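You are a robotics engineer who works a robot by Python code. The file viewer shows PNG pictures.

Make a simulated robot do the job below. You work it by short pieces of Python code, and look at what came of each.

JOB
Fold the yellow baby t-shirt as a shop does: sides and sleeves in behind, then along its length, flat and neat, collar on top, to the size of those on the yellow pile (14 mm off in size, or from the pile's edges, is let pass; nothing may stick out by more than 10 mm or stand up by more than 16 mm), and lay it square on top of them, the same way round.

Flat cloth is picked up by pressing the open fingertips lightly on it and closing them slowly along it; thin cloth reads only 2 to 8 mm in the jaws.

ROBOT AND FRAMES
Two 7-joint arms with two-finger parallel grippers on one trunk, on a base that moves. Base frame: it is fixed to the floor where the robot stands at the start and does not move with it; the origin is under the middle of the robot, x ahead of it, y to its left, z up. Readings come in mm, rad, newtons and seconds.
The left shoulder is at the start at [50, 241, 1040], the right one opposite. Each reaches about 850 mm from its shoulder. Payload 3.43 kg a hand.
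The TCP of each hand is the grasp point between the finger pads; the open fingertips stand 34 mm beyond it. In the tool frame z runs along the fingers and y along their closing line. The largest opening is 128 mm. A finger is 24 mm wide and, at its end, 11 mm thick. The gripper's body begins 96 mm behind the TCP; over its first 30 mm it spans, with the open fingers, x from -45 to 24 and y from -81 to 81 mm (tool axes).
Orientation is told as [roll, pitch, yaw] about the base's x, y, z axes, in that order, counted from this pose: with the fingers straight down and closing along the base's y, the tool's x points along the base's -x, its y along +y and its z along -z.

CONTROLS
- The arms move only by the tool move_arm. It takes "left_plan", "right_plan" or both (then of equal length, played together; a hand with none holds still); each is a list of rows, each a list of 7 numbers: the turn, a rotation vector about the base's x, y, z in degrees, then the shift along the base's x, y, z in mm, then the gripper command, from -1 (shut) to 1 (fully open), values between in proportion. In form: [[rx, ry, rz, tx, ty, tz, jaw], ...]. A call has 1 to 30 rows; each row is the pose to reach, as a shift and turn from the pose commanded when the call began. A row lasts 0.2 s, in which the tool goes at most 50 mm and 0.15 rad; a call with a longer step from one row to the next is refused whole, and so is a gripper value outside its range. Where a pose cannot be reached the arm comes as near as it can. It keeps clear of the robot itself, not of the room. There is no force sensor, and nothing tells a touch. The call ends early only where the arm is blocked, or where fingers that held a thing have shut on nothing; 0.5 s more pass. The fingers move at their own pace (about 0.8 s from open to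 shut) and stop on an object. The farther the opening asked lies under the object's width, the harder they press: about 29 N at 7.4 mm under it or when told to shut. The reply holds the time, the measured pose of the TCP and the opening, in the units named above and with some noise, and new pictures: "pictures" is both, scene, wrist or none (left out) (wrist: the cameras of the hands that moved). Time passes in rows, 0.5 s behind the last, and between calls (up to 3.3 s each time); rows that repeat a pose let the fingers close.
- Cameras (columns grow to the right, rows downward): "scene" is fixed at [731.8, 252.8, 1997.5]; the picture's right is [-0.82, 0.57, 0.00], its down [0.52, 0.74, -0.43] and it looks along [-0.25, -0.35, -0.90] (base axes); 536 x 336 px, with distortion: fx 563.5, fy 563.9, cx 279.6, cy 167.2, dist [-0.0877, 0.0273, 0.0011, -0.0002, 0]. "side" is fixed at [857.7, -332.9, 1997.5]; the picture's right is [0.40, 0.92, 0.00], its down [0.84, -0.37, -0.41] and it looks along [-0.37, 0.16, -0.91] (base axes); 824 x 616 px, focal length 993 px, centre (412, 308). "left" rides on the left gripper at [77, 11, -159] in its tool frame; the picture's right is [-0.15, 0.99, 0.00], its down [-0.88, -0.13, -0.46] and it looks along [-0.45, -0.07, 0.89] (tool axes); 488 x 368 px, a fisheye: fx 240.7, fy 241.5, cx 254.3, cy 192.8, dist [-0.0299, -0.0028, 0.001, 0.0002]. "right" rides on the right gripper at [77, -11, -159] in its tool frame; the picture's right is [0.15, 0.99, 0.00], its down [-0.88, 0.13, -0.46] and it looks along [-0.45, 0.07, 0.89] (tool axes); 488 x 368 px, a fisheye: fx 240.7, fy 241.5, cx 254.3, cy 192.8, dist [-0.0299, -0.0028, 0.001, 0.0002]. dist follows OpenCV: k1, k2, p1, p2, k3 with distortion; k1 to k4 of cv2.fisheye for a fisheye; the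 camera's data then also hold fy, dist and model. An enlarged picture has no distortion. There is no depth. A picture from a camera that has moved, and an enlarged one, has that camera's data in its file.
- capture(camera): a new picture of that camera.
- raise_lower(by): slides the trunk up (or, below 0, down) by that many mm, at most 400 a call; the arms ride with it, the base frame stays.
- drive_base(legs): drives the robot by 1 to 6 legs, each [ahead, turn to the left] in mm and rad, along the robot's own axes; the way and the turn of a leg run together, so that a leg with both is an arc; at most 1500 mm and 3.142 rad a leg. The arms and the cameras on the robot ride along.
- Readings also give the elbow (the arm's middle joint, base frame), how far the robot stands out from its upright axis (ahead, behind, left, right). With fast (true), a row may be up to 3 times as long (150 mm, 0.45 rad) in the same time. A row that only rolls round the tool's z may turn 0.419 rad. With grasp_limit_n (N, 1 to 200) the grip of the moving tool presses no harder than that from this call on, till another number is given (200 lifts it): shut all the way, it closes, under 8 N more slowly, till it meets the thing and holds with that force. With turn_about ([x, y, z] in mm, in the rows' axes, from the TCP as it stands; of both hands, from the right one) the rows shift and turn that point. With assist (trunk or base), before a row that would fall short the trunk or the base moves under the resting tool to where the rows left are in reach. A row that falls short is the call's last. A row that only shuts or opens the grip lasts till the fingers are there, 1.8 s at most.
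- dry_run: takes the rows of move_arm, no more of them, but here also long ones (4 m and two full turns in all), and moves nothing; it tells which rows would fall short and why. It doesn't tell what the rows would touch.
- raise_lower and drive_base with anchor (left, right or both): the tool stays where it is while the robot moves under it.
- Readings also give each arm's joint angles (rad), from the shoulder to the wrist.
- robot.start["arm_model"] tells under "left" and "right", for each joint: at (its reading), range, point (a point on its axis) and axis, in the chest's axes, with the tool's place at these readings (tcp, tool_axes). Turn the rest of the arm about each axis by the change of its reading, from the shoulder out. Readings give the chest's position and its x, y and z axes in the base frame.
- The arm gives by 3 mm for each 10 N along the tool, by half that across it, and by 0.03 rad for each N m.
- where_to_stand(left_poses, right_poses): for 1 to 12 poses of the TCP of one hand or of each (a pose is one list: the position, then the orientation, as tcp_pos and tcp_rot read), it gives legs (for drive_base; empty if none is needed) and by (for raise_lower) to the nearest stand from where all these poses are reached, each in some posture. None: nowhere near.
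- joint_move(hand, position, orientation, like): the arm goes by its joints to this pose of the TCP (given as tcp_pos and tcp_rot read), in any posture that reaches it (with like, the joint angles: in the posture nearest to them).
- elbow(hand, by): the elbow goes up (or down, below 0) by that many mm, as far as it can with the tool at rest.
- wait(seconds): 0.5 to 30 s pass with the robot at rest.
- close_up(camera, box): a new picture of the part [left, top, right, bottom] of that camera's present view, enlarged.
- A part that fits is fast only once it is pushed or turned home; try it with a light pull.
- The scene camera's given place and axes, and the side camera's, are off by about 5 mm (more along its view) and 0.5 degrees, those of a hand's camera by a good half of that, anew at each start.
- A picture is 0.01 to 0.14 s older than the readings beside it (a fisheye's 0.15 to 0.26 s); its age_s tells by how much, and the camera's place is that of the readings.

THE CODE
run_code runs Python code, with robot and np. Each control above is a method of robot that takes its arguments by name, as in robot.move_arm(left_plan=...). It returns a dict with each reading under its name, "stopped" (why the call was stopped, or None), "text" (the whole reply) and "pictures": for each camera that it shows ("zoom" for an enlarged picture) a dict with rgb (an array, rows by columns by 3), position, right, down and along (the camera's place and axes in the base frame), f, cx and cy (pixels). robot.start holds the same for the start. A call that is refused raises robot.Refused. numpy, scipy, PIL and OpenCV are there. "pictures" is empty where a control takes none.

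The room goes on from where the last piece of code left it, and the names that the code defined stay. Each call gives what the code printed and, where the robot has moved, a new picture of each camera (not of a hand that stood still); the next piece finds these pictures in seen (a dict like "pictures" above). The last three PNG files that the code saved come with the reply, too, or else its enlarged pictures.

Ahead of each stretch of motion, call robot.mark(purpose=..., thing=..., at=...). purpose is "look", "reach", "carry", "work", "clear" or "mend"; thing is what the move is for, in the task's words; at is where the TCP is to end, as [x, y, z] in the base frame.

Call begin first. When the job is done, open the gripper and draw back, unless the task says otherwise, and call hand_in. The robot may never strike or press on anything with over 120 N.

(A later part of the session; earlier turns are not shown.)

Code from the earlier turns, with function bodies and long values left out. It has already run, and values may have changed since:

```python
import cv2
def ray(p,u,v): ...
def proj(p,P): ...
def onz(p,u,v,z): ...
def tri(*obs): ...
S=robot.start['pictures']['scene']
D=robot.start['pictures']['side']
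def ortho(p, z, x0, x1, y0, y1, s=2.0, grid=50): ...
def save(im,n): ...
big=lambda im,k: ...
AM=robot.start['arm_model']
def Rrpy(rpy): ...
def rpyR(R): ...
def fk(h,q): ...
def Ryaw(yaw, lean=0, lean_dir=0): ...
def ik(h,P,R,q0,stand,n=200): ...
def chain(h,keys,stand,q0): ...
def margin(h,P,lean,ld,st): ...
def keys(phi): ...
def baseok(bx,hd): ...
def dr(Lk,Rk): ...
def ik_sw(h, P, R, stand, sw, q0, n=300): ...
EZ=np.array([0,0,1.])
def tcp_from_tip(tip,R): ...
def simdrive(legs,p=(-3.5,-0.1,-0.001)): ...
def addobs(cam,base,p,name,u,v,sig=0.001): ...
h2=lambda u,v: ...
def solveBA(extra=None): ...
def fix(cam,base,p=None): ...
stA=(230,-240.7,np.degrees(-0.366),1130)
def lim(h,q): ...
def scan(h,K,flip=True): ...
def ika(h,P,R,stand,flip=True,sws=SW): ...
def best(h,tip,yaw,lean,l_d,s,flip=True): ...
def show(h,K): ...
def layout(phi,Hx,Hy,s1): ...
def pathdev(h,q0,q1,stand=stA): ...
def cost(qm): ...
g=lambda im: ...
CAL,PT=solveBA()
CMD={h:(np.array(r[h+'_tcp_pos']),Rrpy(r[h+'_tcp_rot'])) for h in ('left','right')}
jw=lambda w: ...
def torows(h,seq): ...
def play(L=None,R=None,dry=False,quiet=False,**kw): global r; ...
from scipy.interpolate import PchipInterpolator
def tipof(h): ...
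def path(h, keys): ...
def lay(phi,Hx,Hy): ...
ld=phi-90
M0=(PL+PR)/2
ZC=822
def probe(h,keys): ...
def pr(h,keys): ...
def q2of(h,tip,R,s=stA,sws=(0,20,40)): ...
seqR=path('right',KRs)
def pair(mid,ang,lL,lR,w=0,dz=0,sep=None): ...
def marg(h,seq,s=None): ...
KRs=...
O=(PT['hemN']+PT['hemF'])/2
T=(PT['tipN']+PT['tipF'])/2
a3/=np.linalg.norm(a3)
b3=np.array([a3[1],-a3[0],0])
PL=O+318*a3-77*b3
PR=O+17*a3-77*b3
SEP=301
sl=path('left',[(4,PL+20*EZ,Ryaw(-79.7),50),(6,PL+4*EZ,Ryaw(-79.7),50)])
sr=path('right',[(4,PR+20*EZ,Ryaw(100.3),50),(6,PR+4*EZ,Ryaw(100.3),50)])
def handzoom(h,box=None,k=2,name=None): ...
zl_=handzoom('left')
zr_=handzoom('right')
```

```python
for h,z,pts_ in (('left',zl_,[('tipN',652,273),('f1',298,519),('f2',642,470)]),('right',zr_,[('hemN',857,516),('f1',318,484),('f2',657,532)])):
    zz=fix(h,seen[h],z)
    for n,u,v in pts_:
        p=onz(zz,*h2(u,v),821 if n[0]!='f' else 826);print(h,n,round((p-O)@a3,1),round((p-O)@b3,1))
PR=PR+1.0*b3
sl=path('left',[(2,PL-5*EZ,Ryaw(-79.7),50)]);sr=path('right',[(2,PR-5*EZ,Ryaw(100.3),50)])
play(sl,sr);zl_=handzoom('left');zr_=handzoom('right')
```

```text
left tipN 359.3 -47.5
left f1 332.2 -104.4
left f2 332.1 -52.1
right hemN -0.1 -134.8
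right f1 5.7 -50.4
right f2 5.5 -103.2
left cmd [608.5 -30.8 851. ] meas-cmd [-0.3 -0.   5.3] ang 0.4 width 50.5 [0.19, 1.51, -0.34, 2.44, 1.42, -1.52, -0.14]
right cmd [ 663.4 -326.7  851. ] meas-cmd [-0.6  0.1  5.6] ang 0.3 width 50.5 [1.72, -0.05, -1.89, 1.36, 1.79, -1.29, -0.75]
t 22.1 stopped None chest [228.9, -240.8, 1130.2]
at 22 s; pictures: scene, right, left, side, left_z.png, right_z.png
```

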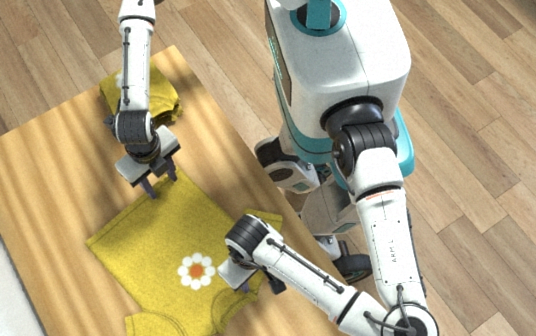

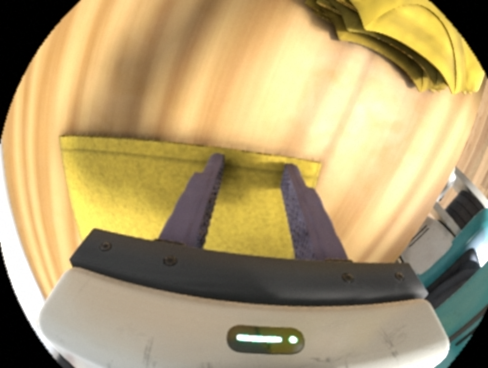

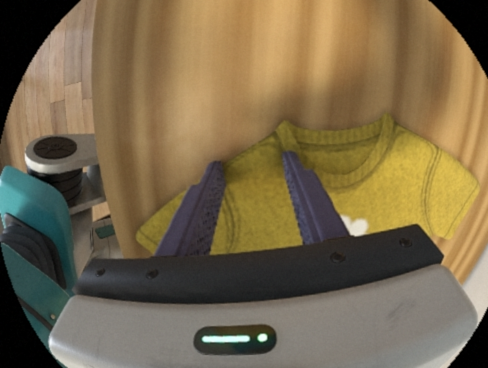

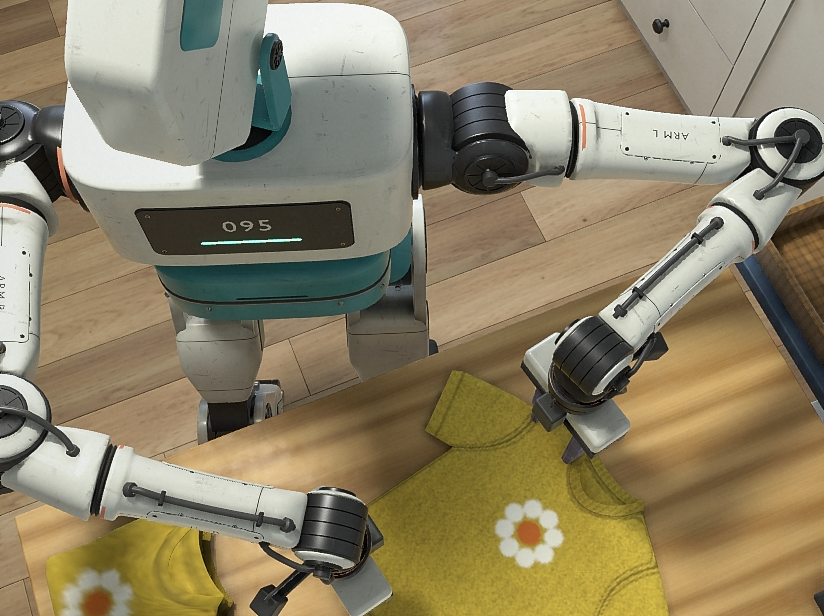

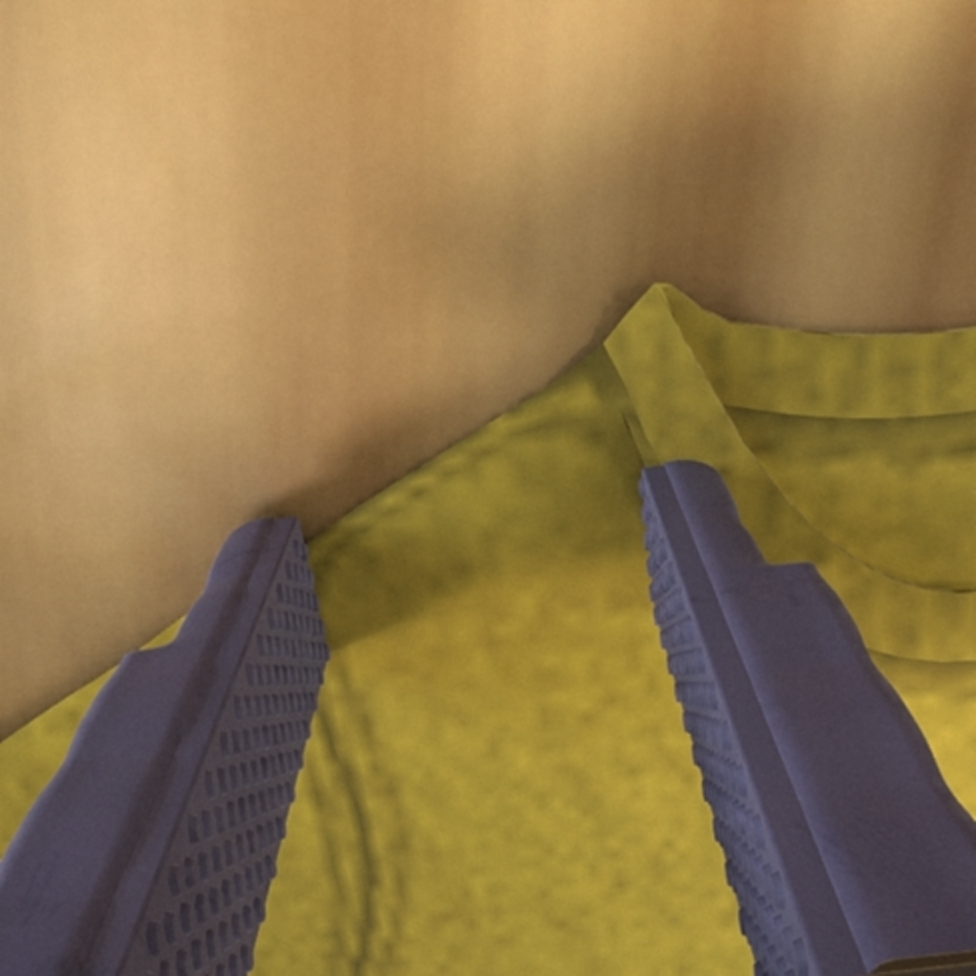

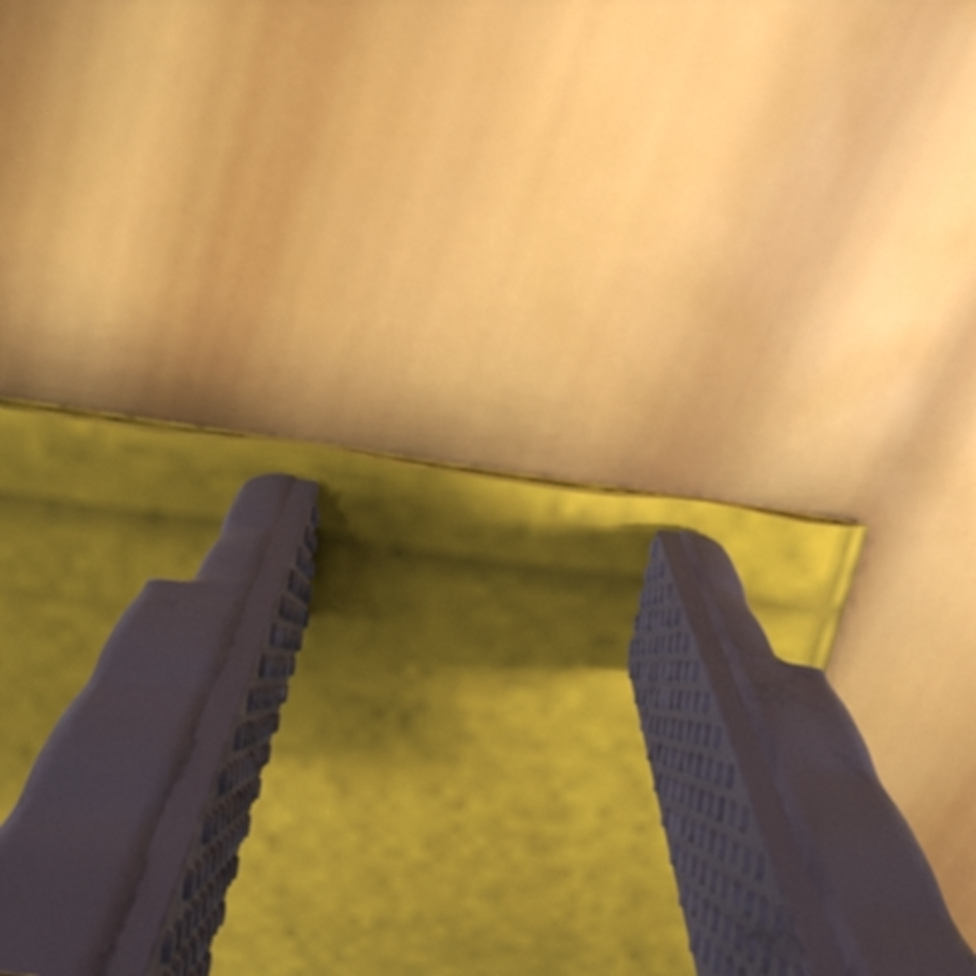

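```python
ZT=822.4;PL[2]=PR[2]=ZT
robot.mark(purpose='work',thing='yellow baby t-shirt, pinch the fold line',at=[float(PL[0]),float(PL[1]),ZT+34])
def closeseq(h,tip,R,w0,step=6,end=14):
    ws=list(np.arange(w0-step,end-0.1,-step))+[0,0]
    return [(np.array(tip)-34*R[:,2],R,float(w)) for w in ws]
play(closeseq('left',PL-3*EZ,Ryaw(-79.7),50),closeseq('right',PR-3*EZ,Ryaw(100.3),50))
zl_=handzoom('left');zr_=handzoom('right')
```

```text
left cmd [608.5 -30.8 853.4] meas-cmd [ 0.3 -0.5  3.2] ang 0.3 width 4.8 [0.19, 1.51, -0.33, 2.44, 1.42, -1.53, -0.14]
right cmd [ 663.4 -326.7  853.4] meas-cmd [0.7 0.3 3.5] ang 0.3 width 5.0 [1.72, -0.06, -1.88, 1.36, 1.79, -1.29, -0.75]
t 30.0 stopped None chest [229.9, -240.8, 1129.7]
at 30 s; pictures: scene, right, left, side, left_z.png, right_z.png
```

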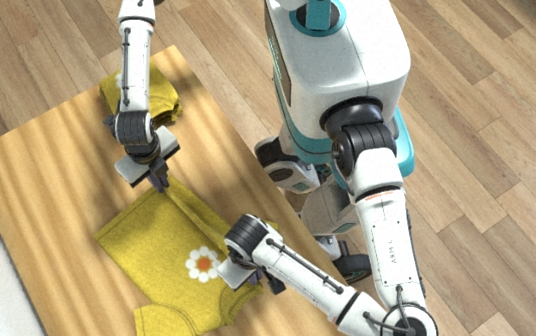

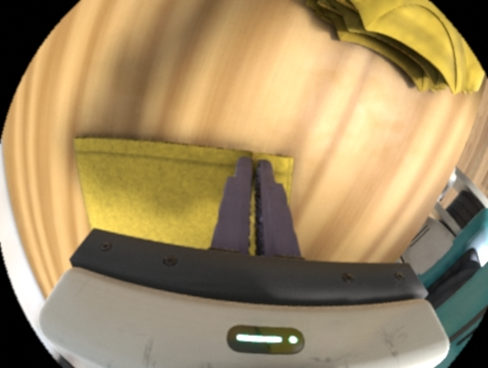

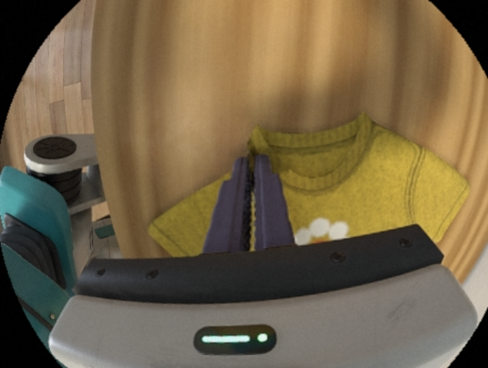

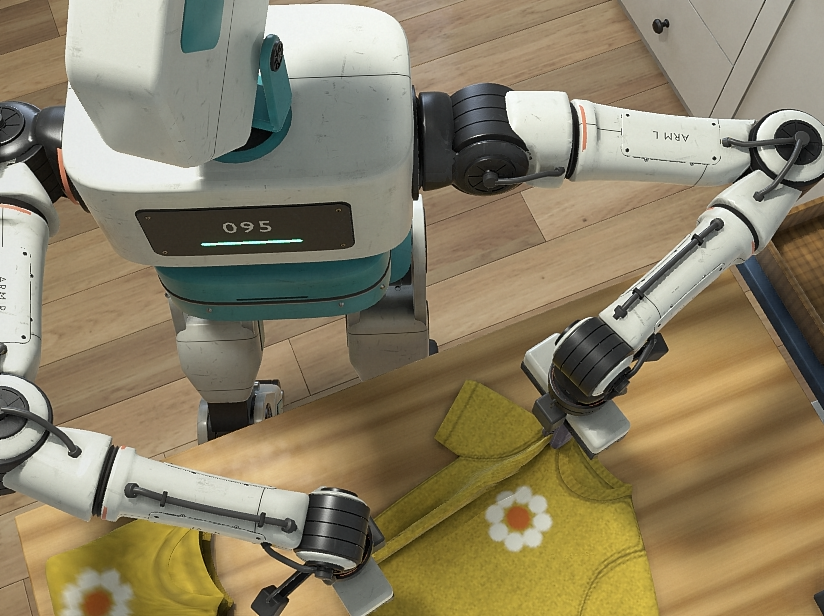

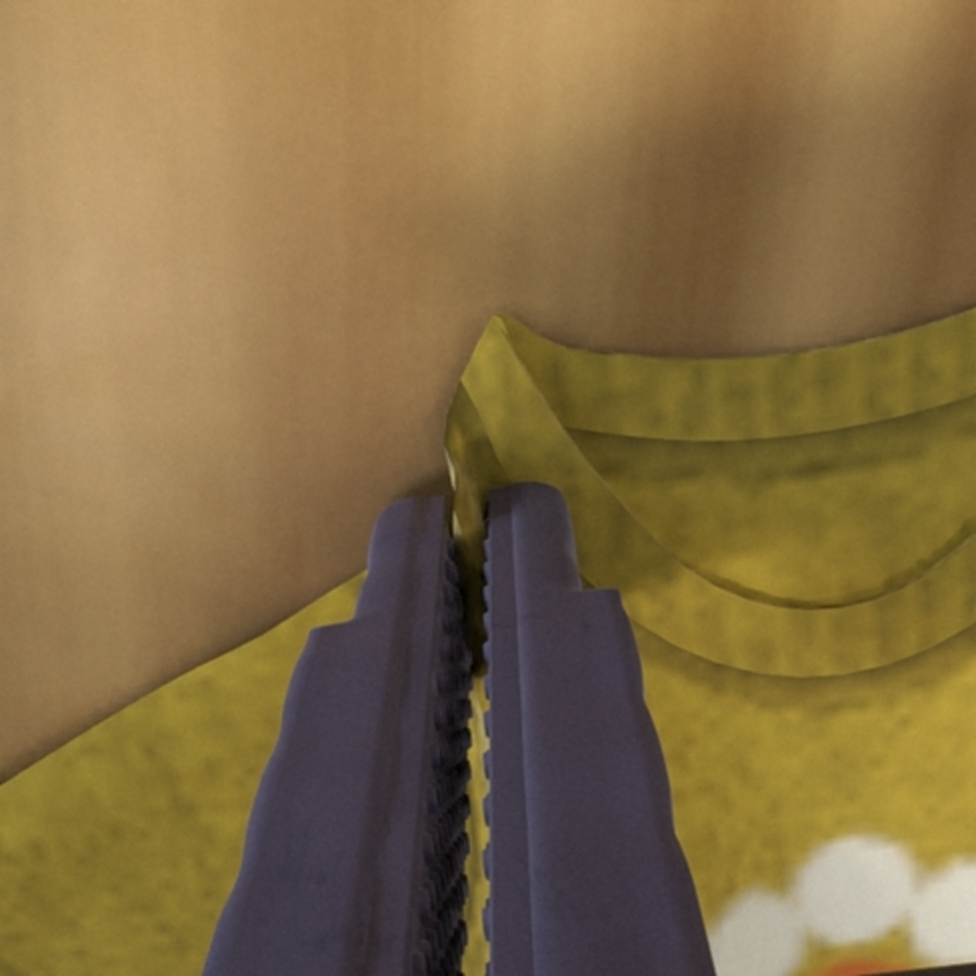

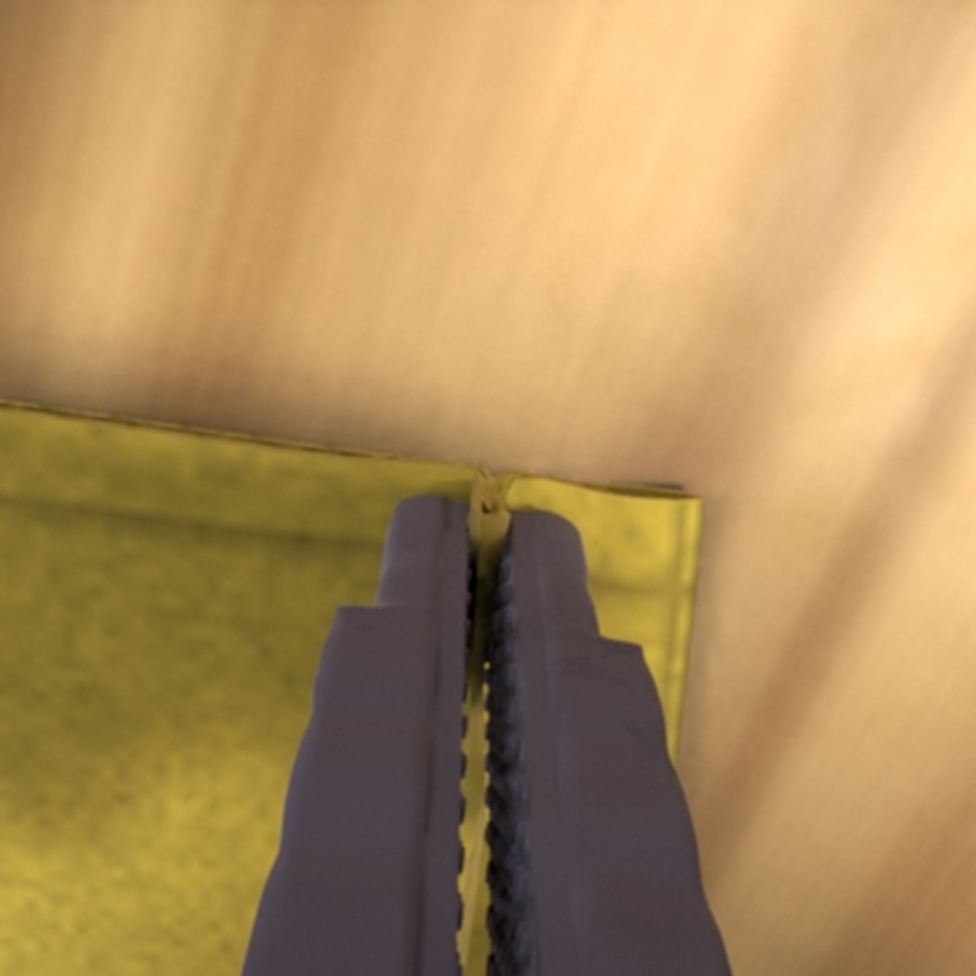

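```python
ZC=ZT;phi=20;U,Wv,H=lay(phi,520,-340);Mend=H+167*U-75*Wv;M0=(PL+PR)/2;SEP=float(np.linalg.norm(PL-PR))+1
ks=[(2,M0+[2,0,20],100.4,0,0),(6,M0+[20,0,110],100.4,0,0),(11,M0+[30,10,235],84,0,0),(16,(M0+[30,10,0]+Mend+305*Wv+15*U)/2+[5,15,290],56,4,10),(22,Mend+305*Wv+15*U+295*EZ,phi+12,8,22)]
KLs=[(k,*pair(m,a_,l,i)[0]) for k,m,a_,l,i in ks];KRs=[(k,*pair(m,a_,l,i)[1]) for k,m,a_,l,i in ks]
sl,sr=path('left',KLs),path('right',KRs)
print([round(np.linalg.norm((a_[0]+34*a_[1][:,2])-(b_[0]+34*b_[1][:,2]))) for a_,b_ in zip(sl,sr)])
def pairpath(start,ks,w=0):
    # start/keys: (row, mid, angle, leanL, leanR); keeps the hands' distance
    kk=[start]+ks;t=np.array([k[0] for k in kk],float)
    f=PchipInterpolator(t,np.array([np.r_[k[1],k[2:]] for k in kk],float));L_,R_=[],[]
    for i in range(1,int(t[-1])+1):
        v=f(i);l,rr=pair(v[:3],*v[3:6],w=w)
        L_.append((l[0]-34*l[1][:,2],l[1],w));R_.append((rr[0]-34*rr[1][:,2],rr[1],w))
    return L_,R_
sl,sr=pairpath((0,M0-3*EZ,100.4,0,0),ks)
print(marg('left',sl[::2]));print(marg('right',sr[::2]));d=play(sl,sr,dry=True)
if 'every row' in d['text']:
    robot.mark(purpose='work',thing='yellow baby t-shirt, first side in behind',at=[float(x) for x in sl[-1][0]])
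    play(sl,sr);HANG=ks[-1]
```

```text
[302, 302, 302, 303, 303, 302, 301, 299, 299, 300, 302, 303, 303, 303, 303, 302, 300, 299, 299, 300, 301, 302]
0.08/4 0.09/4 0.14/4 0.22/4 0.16/1 0.15/6 0.10/1 0.06/6 0.07/6 0.06/3 0.07/6
0.26/2 0.26/2 0.23/2 0.21/2 0.21/2 0.22/2 0.18/2 0.11/2 0.10/2 0.10/2 0.12/2
DRY: every row is in reach
left cmd [ 742.9   14.4 1151.1] meas-cmd [-0.4  0.2  0.1] ang 0.1 width 4.5 [2.67, 0.99, -2.28, 1.51, 2.04, -2.01, -1.84]
right cmd [ 491.1 -152.4 1148.9] meas-cmd [ 0.1  0.2 -0. ] ang 0.3 width 4.8 [2.22, -0.16, -1.41, 1.4, 2.48, -1.45, 0.73]
t 35.1 stopped None chest [230.6, -240.4, 1130.3]
at 35 s; pictures: scene, right, left, side
```

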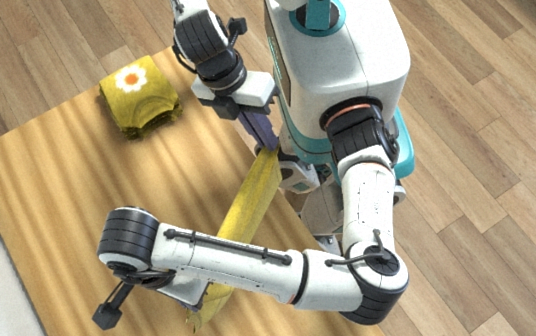

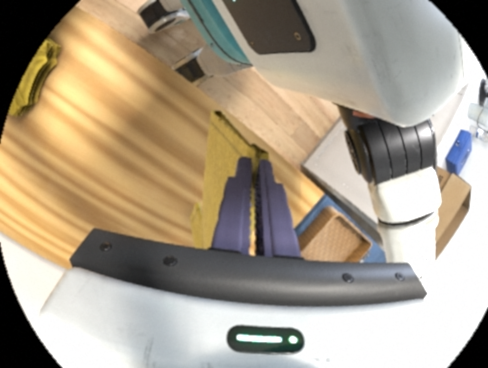

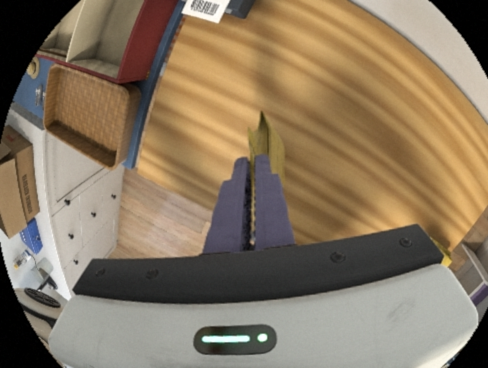

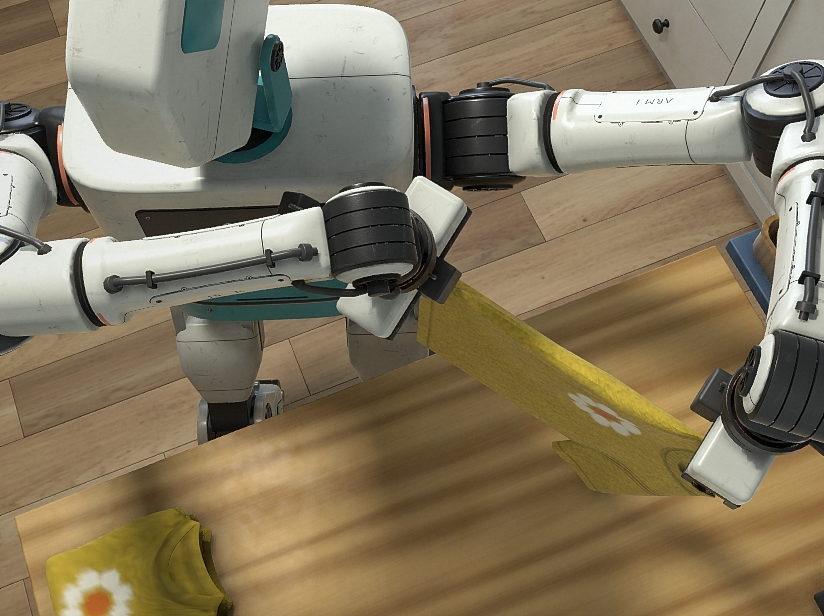

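```python
za=robot.close_up(camera='side', box=[400,260,760,530])['pictures']['zoom']
zb=robot.close_up(camera='scene', box=[150,130,320,336])['pictures']['zoom']
zr_=robot.close_up(camera='right', box=[170,90,320,250])['pictures']['zoom']
zl_=robot.close_up(camera='left', box=[200,90,320,210])['pictures']['zoom']
save(za['rgb'],'a.png');save(big(zb['rgb'],2),'b.png');save(np.hstack([zr_['rgb'],zl_['rgb']]),'c.png')
```

```text
at 37 s; pictures: a.png, b.png, c.png
```

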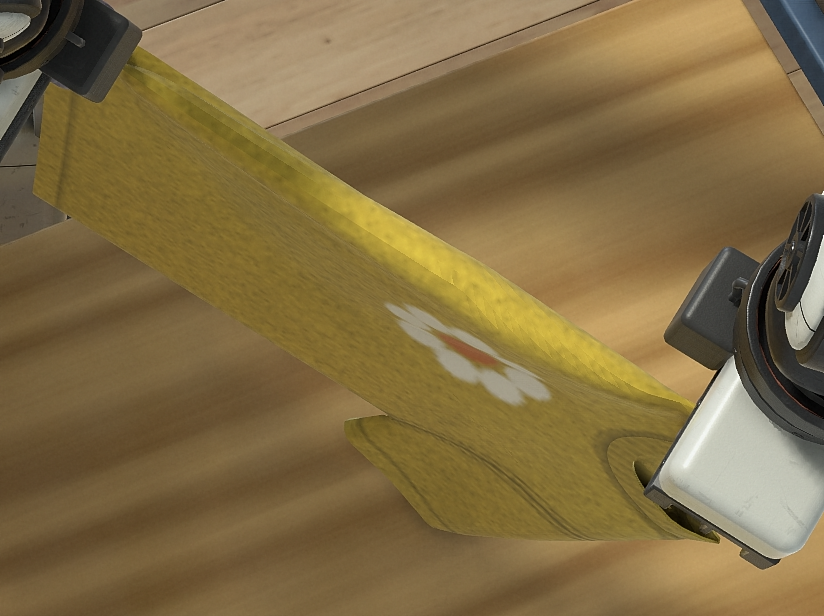

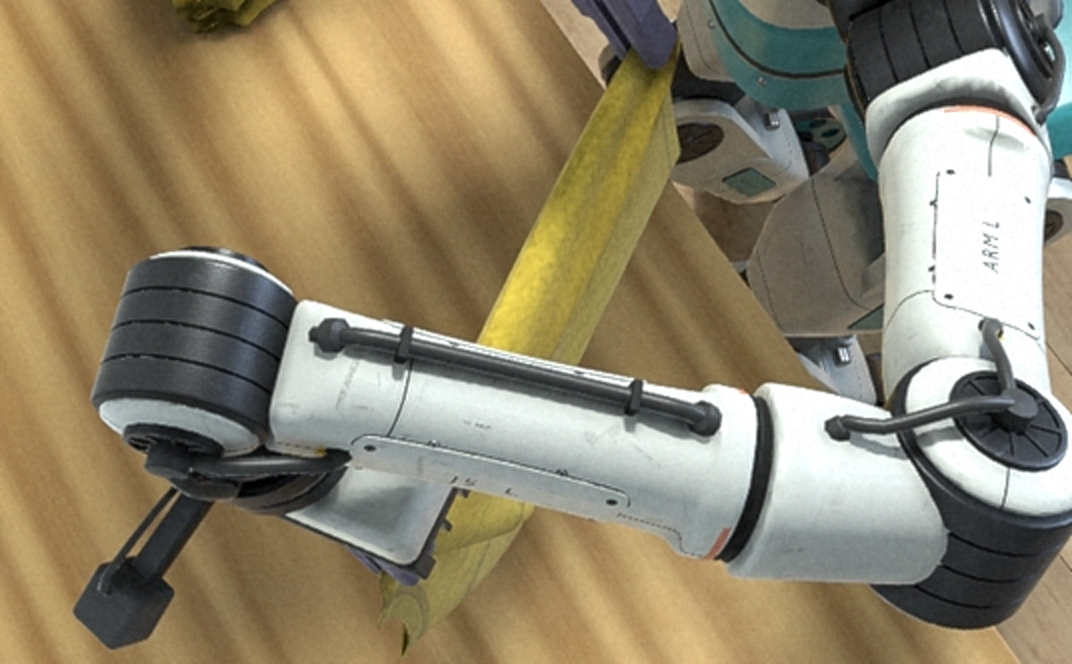

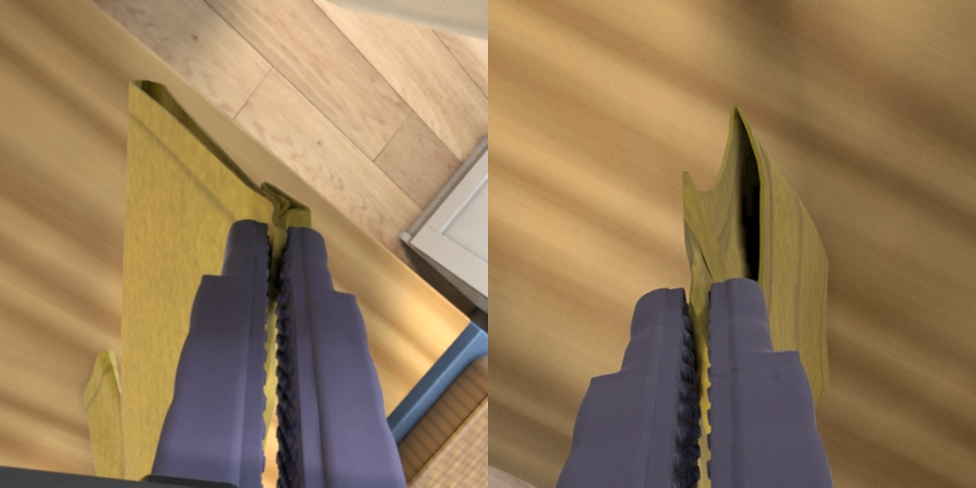

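```python
ks=[(2,Mend+298*Wv+14*U+275*EZ,phi+11,9,22),(5,Mend+252*Wv+10*U+240*EZ,phi+5,12,22),(8,Mend+200*Wv+6*U+192*EZ,phi+1,14,22),(13,Mend+103*Wv+2*U+102*EZ,phi,14,22),(17,Mend+35*Wv+40*EZ,phi,13,22),(21,Mend-4*Wv+11*EZ,phi,12,22)]
sl,sr=pairpath((0,)+HANG[1:],ks)
print(marg('left',sl[::2]));print(marg('right',sr[::2]));d=play(sl,sr,dry=True)
if 'every row' in d['text']:
    robot.mark(purpose='work',thing='yellow baby t-shirt, first side in behind',at=[float(x) for x in sl[-1][0]])
    play(sl,sr)
```

```text
0.08/6 0.13/3 0.20/6 0.25/3 0.32/6 0.36/6 0.39/6 0.42/6 0.39/4 0.23/4 0.11/4
0.14/2 0.19/2 0.27/2 0.35/2 0.44/2 0.55/2 0.59/4 0.61/4 0.64/4 0.68/4 0.71/4
DRY: every row is in reach
left cmd [ 848.3 -312.1  866.7] meas-cmd [-0.6  0.1 -0.2] ang 0.2 width 4.5 [1.66, 0.02, -2.12, 0.56, 2.01, -1.56, -1.97]
right cmd [ 566.4 -420.7  864.9] meas-cmd [ 0.2 -0.4  0.1] ang 0.4 width 4.8 [1.76, 0.52, -1.95, 1.81, 2.04, -1.09, 0.38]
t 41.3 stopped None chest [230.5, -240.6, 1129.5]
at 41 s; pictures: scene, right, left, side
```

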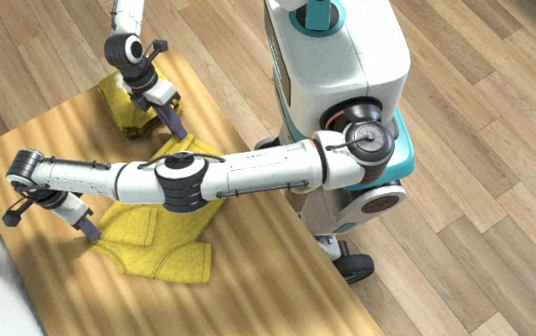

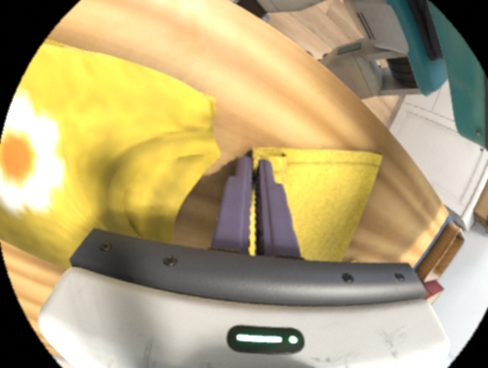

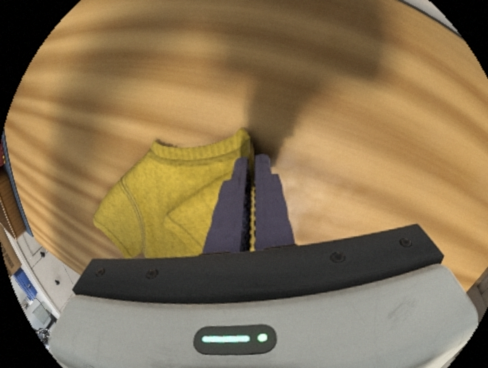

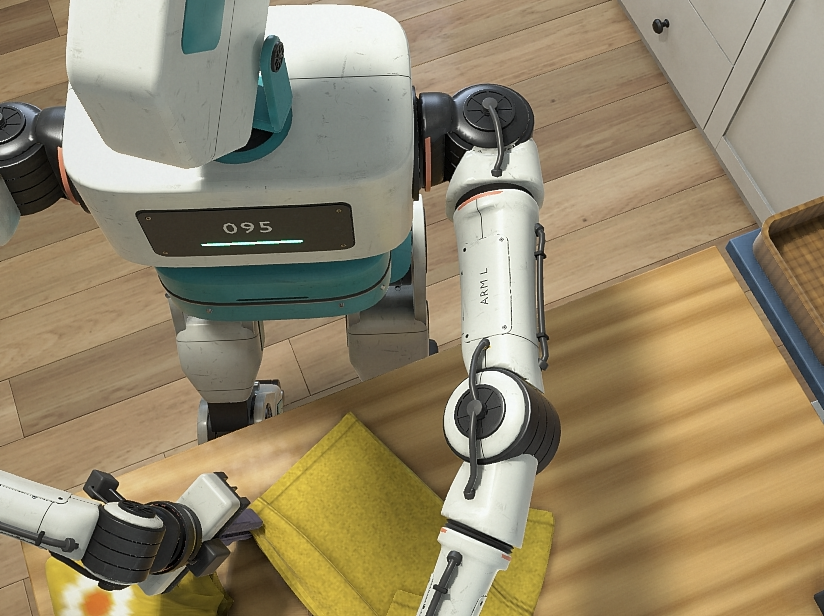

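```python
def zoom(cam,box):
    z=robot.close_up(camera=cam,box=box)['pictures']['zoom'];return fix(cam,robot.capture(camera=cam)['pictures'][cam] if cam in('left','right') else robot.start['pictures'][cam],z)
za=zoom('scene',[70,110,240,300]);zr_=zoom('right',[190,110,400,260]);zl_=zoom('left',[80,100,290,260])
save(big(za['rgb'],2),'a.png');save(big(zr_['rgb'],2),'b.png');save(big(zl_['rgb'],2),'c.png')
```

```text
at 41 s; pictures: a.png, b.png, c.png
```

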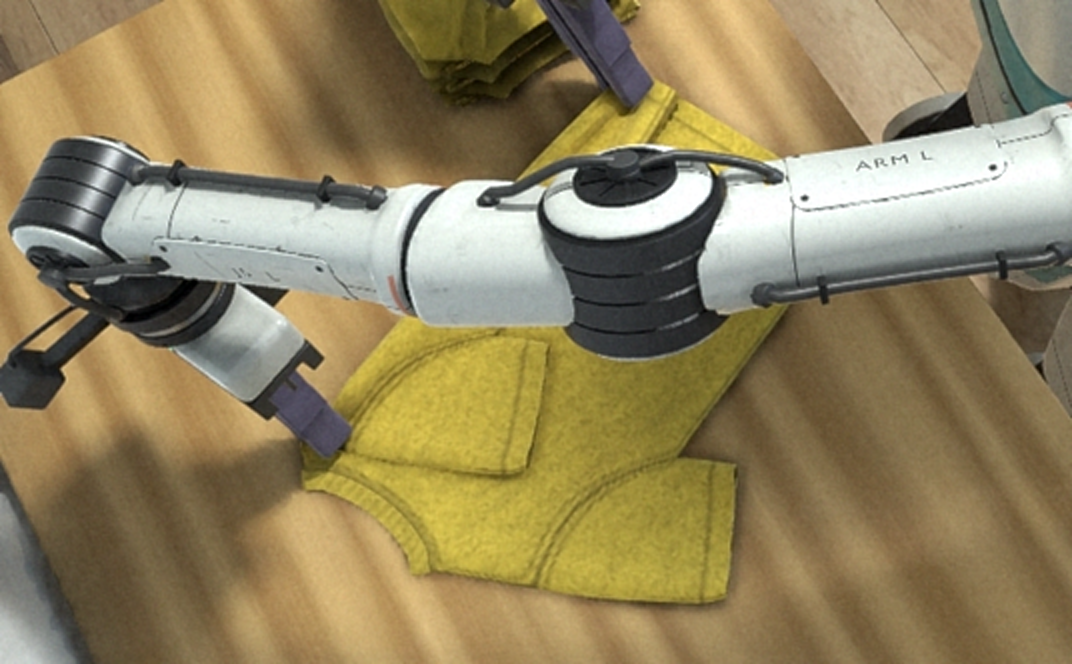

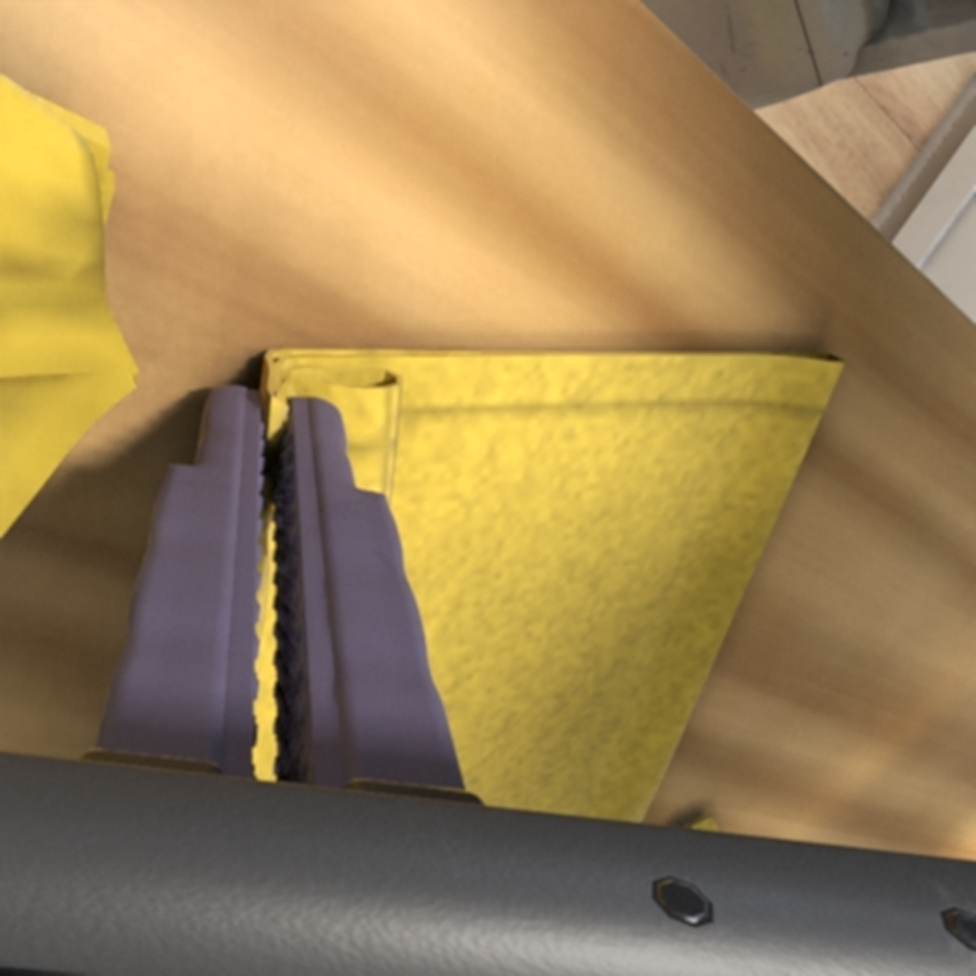

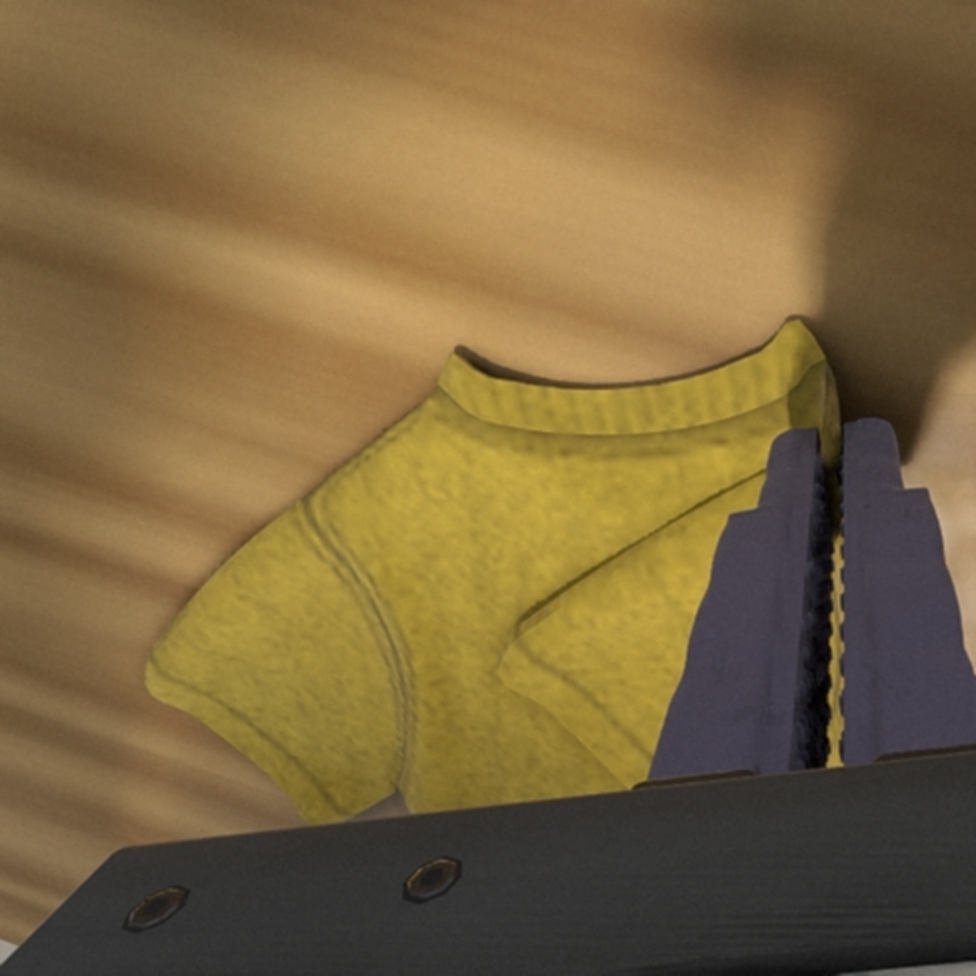

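```python
Sf=fix('scene',S);Df=fix('side',D)
hemO=onz(Df,351,411,824);cufO=onz(za,*h2(727,599),824);print(hemO,onz(zr_,*h2(843,360),824),cufO,onz(Df,553,513,824))
print([(round((p-H)@U),round((p-H)@Wv)) for p in (hemO,cufO,onz(za,*h2(413,573),824),onz(za,*h2(304,487),830))])
tl,tr=tipof('left'),tipof('right')
gL=cufO-11*Wv-7*U;gR=hemO-7*Wv+16*U;gL[2]=gR[2]=ZT
sl=path('left',[(1,tl,CMD['left'][1],26),(4,tl+48*EZ-3*Wv,Ryaw(phi-180,8,ld),36),(8,(tl+gL)/2+85*EZ,Ryaw(phi-180,3,ld),36),(13,gL+55*EZ,Ryaw(phi-180),36)])
sr=path('right',[(1,tr,CMD['right'][1],24),(4,tr+48*EZ-3*Wv,Ryaw(phi,12,ld),30),(8,(tr+gR)/2+75*EZ,Ryaw(phi,5,ld),30),(13,gR+55*EZ,Ryaw(phi),30)])
sl[0]=(CMD['left'][0],CMD['left'][1],26);sr[0]=(CMD['right'][0],CMD['right'][1],24)
print(marg('left',sl[::2]));print(marg('right',sr[::2]));d=play(sl,sr,dry=True)
if 'every row' in d['text']:
    robot.mark(purpose='clear',thing='yellow baby t-shirt, first fold',at=[float(x) for x in sl[3][0]])
    play(sl[:4],sr[:4])
    robot.mark(purpose='reach',thing='yellow baby t-shirt, other sleeve and hem corner',at=[float(x) for x in gL+34*EZ])
    play(sl[4:],sr[4:])
```

```text
[ 478.3 -248.5  824. ] [ 480.4 -244.   824. ] [693. -75. 824.] [691.9 -76.3 824. ]
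[(-8, 100), (253, 190), (352, 21), (350, -69)]
0.11/4 0.20/4 0.43/4 0.51/6 0.52/6 0.50/6 0.39/4
0.71/4 0.65/4 0.61/4 0.56/4 0.45/2 0.32/2 0.19/2
DRY: every row is in reach
left cmd [ 848.5 -312.7  915.1] meas-cmd [-0.2 -0.1  0.6] ang 0.4 width 36.5 [1.77, 0.12, -2.06, 0.73, 2.01, -1.56, -1.9]
right cmd [ 565.5 -418.2  914.7] meas-cmd [ 0.3 -0.1 -0.6] ang 0.2 width 29.8 [1.94, 0.45, -1.94, 1.88, 2.01, -1.16, 0.56]
t 43.0 stopped None chest [230.6, -240.6, 1130.2]
left cmd [690.2 -87.7 911.4] meas-cmd [-0.1 -0.2  0.7] ang 0.3 width 36.5 [2.12, 1.19, -2.14, 2.12, 1.71, -1.42, -1.56]
right cmd [ 495.8 -249.6  911.4] meas-cmd [ 0.2 -0.4 -0.2] ang 0.4 width 29.8 [2.1, -0.14, -1.85, 1.92, 2.0, -1.09, 1.17]
t 45.3 stopped None chest [230.5, -241.0, 1129.8]
at 45 s; pictures: scene, right, left, side
```

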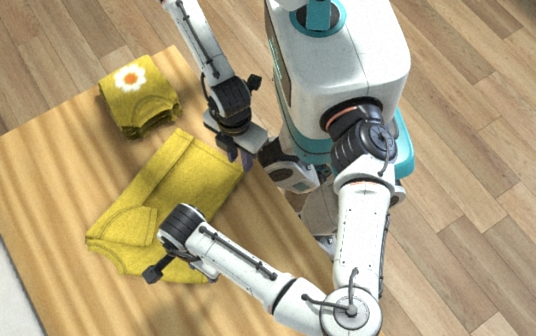

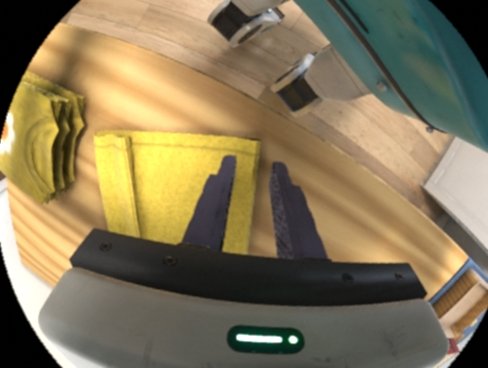

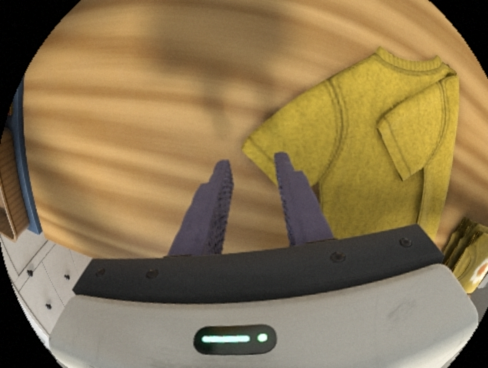

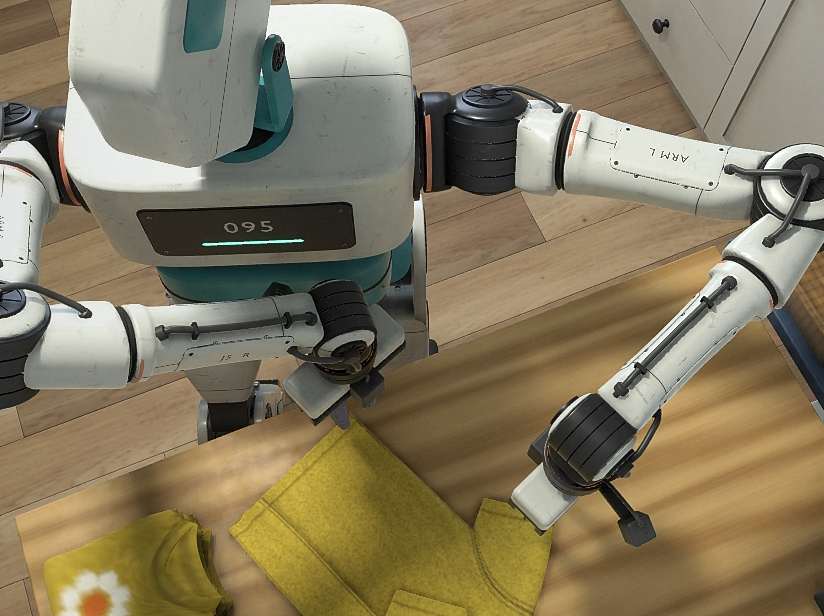

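```python
def orthoF(p,O_,U_,z,u0,u1,v0,v1,s=2.5,grid=20):
    # picture: up = +U_, left = +W (left of U_)
    W_=np.array([-U_[1],U_[0],0]);us=np.arange(u1,u0,-1/s);vs=np.arange(v1,v0,-1/s)
    A_,B_=np.meshgrid(us,vs,indexing='ij');P=np.array([O_[0],O_[1],z])+A_.reshape(-1,1)*U_+B_.reshape(-1,1)*W_
    uv=proj(p,P).astype(np.float32)
    im=cv2.remap(np.ascontiguousarray(p['rgb']),uv[:,0].reshape(A_.shape),uv[:,1].reshape(A_.shape),cv2.INTER_CUBIC);ov=im.copy()
    if grid:
        for x in range(int(np.ceil(u0/grid)*grid),int(u1)+1,grid):
            rr=int(round((u1-x)*s));cv2.line(ov,(0,rr),(im.shape[1],rr),(0,0,255),1)
        for y in range(int(np.ceil(v0/grid)*grid),int(v1)+1,grid):
            c=int(round((v1-y)*s));cv2.line(ov,(c,0),(c,im.shape[0]),(0,0,255),1)
        im=cv2.addWeighted(im,0.75,ov,0.25,0)
        for x in range(int(np.ceil(u0/grid)*grid),int(u1)+1,grid): cv2.putText(im,str(x),(2,int((u1-x)*s)-2),0,0.4,(0,0,140),1)
        for y in range(int(np.ceil(v0/grid)*grid),int(v1)+1,grid): cv2.putText(im,str(y),(int((v1-y)*s)+2,12),0,0.4,(0,0,140),1)
    return im
za=zoom('scene',[75,115,260,295]);zd=zoom('side',[220,400,580,616]);zl_=zoom('left',[235,35,470,250]);zr_=zoom('right',[85,110,300,245])
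save(orthoF(za,H,U,826,-30,380,-130,220),'a.png');save(orthoF(zd,H,U,826,-30,380,-130,220),'b.png')
save(np.vstack([orthoF(zl_,H,U,826,170,380,-130,220),orthoF(zr_,H,U,826,-30,120,-130,220)]),'c.png')
```

```text
at 45 s; pictures: a.png, b.png, c.png
```

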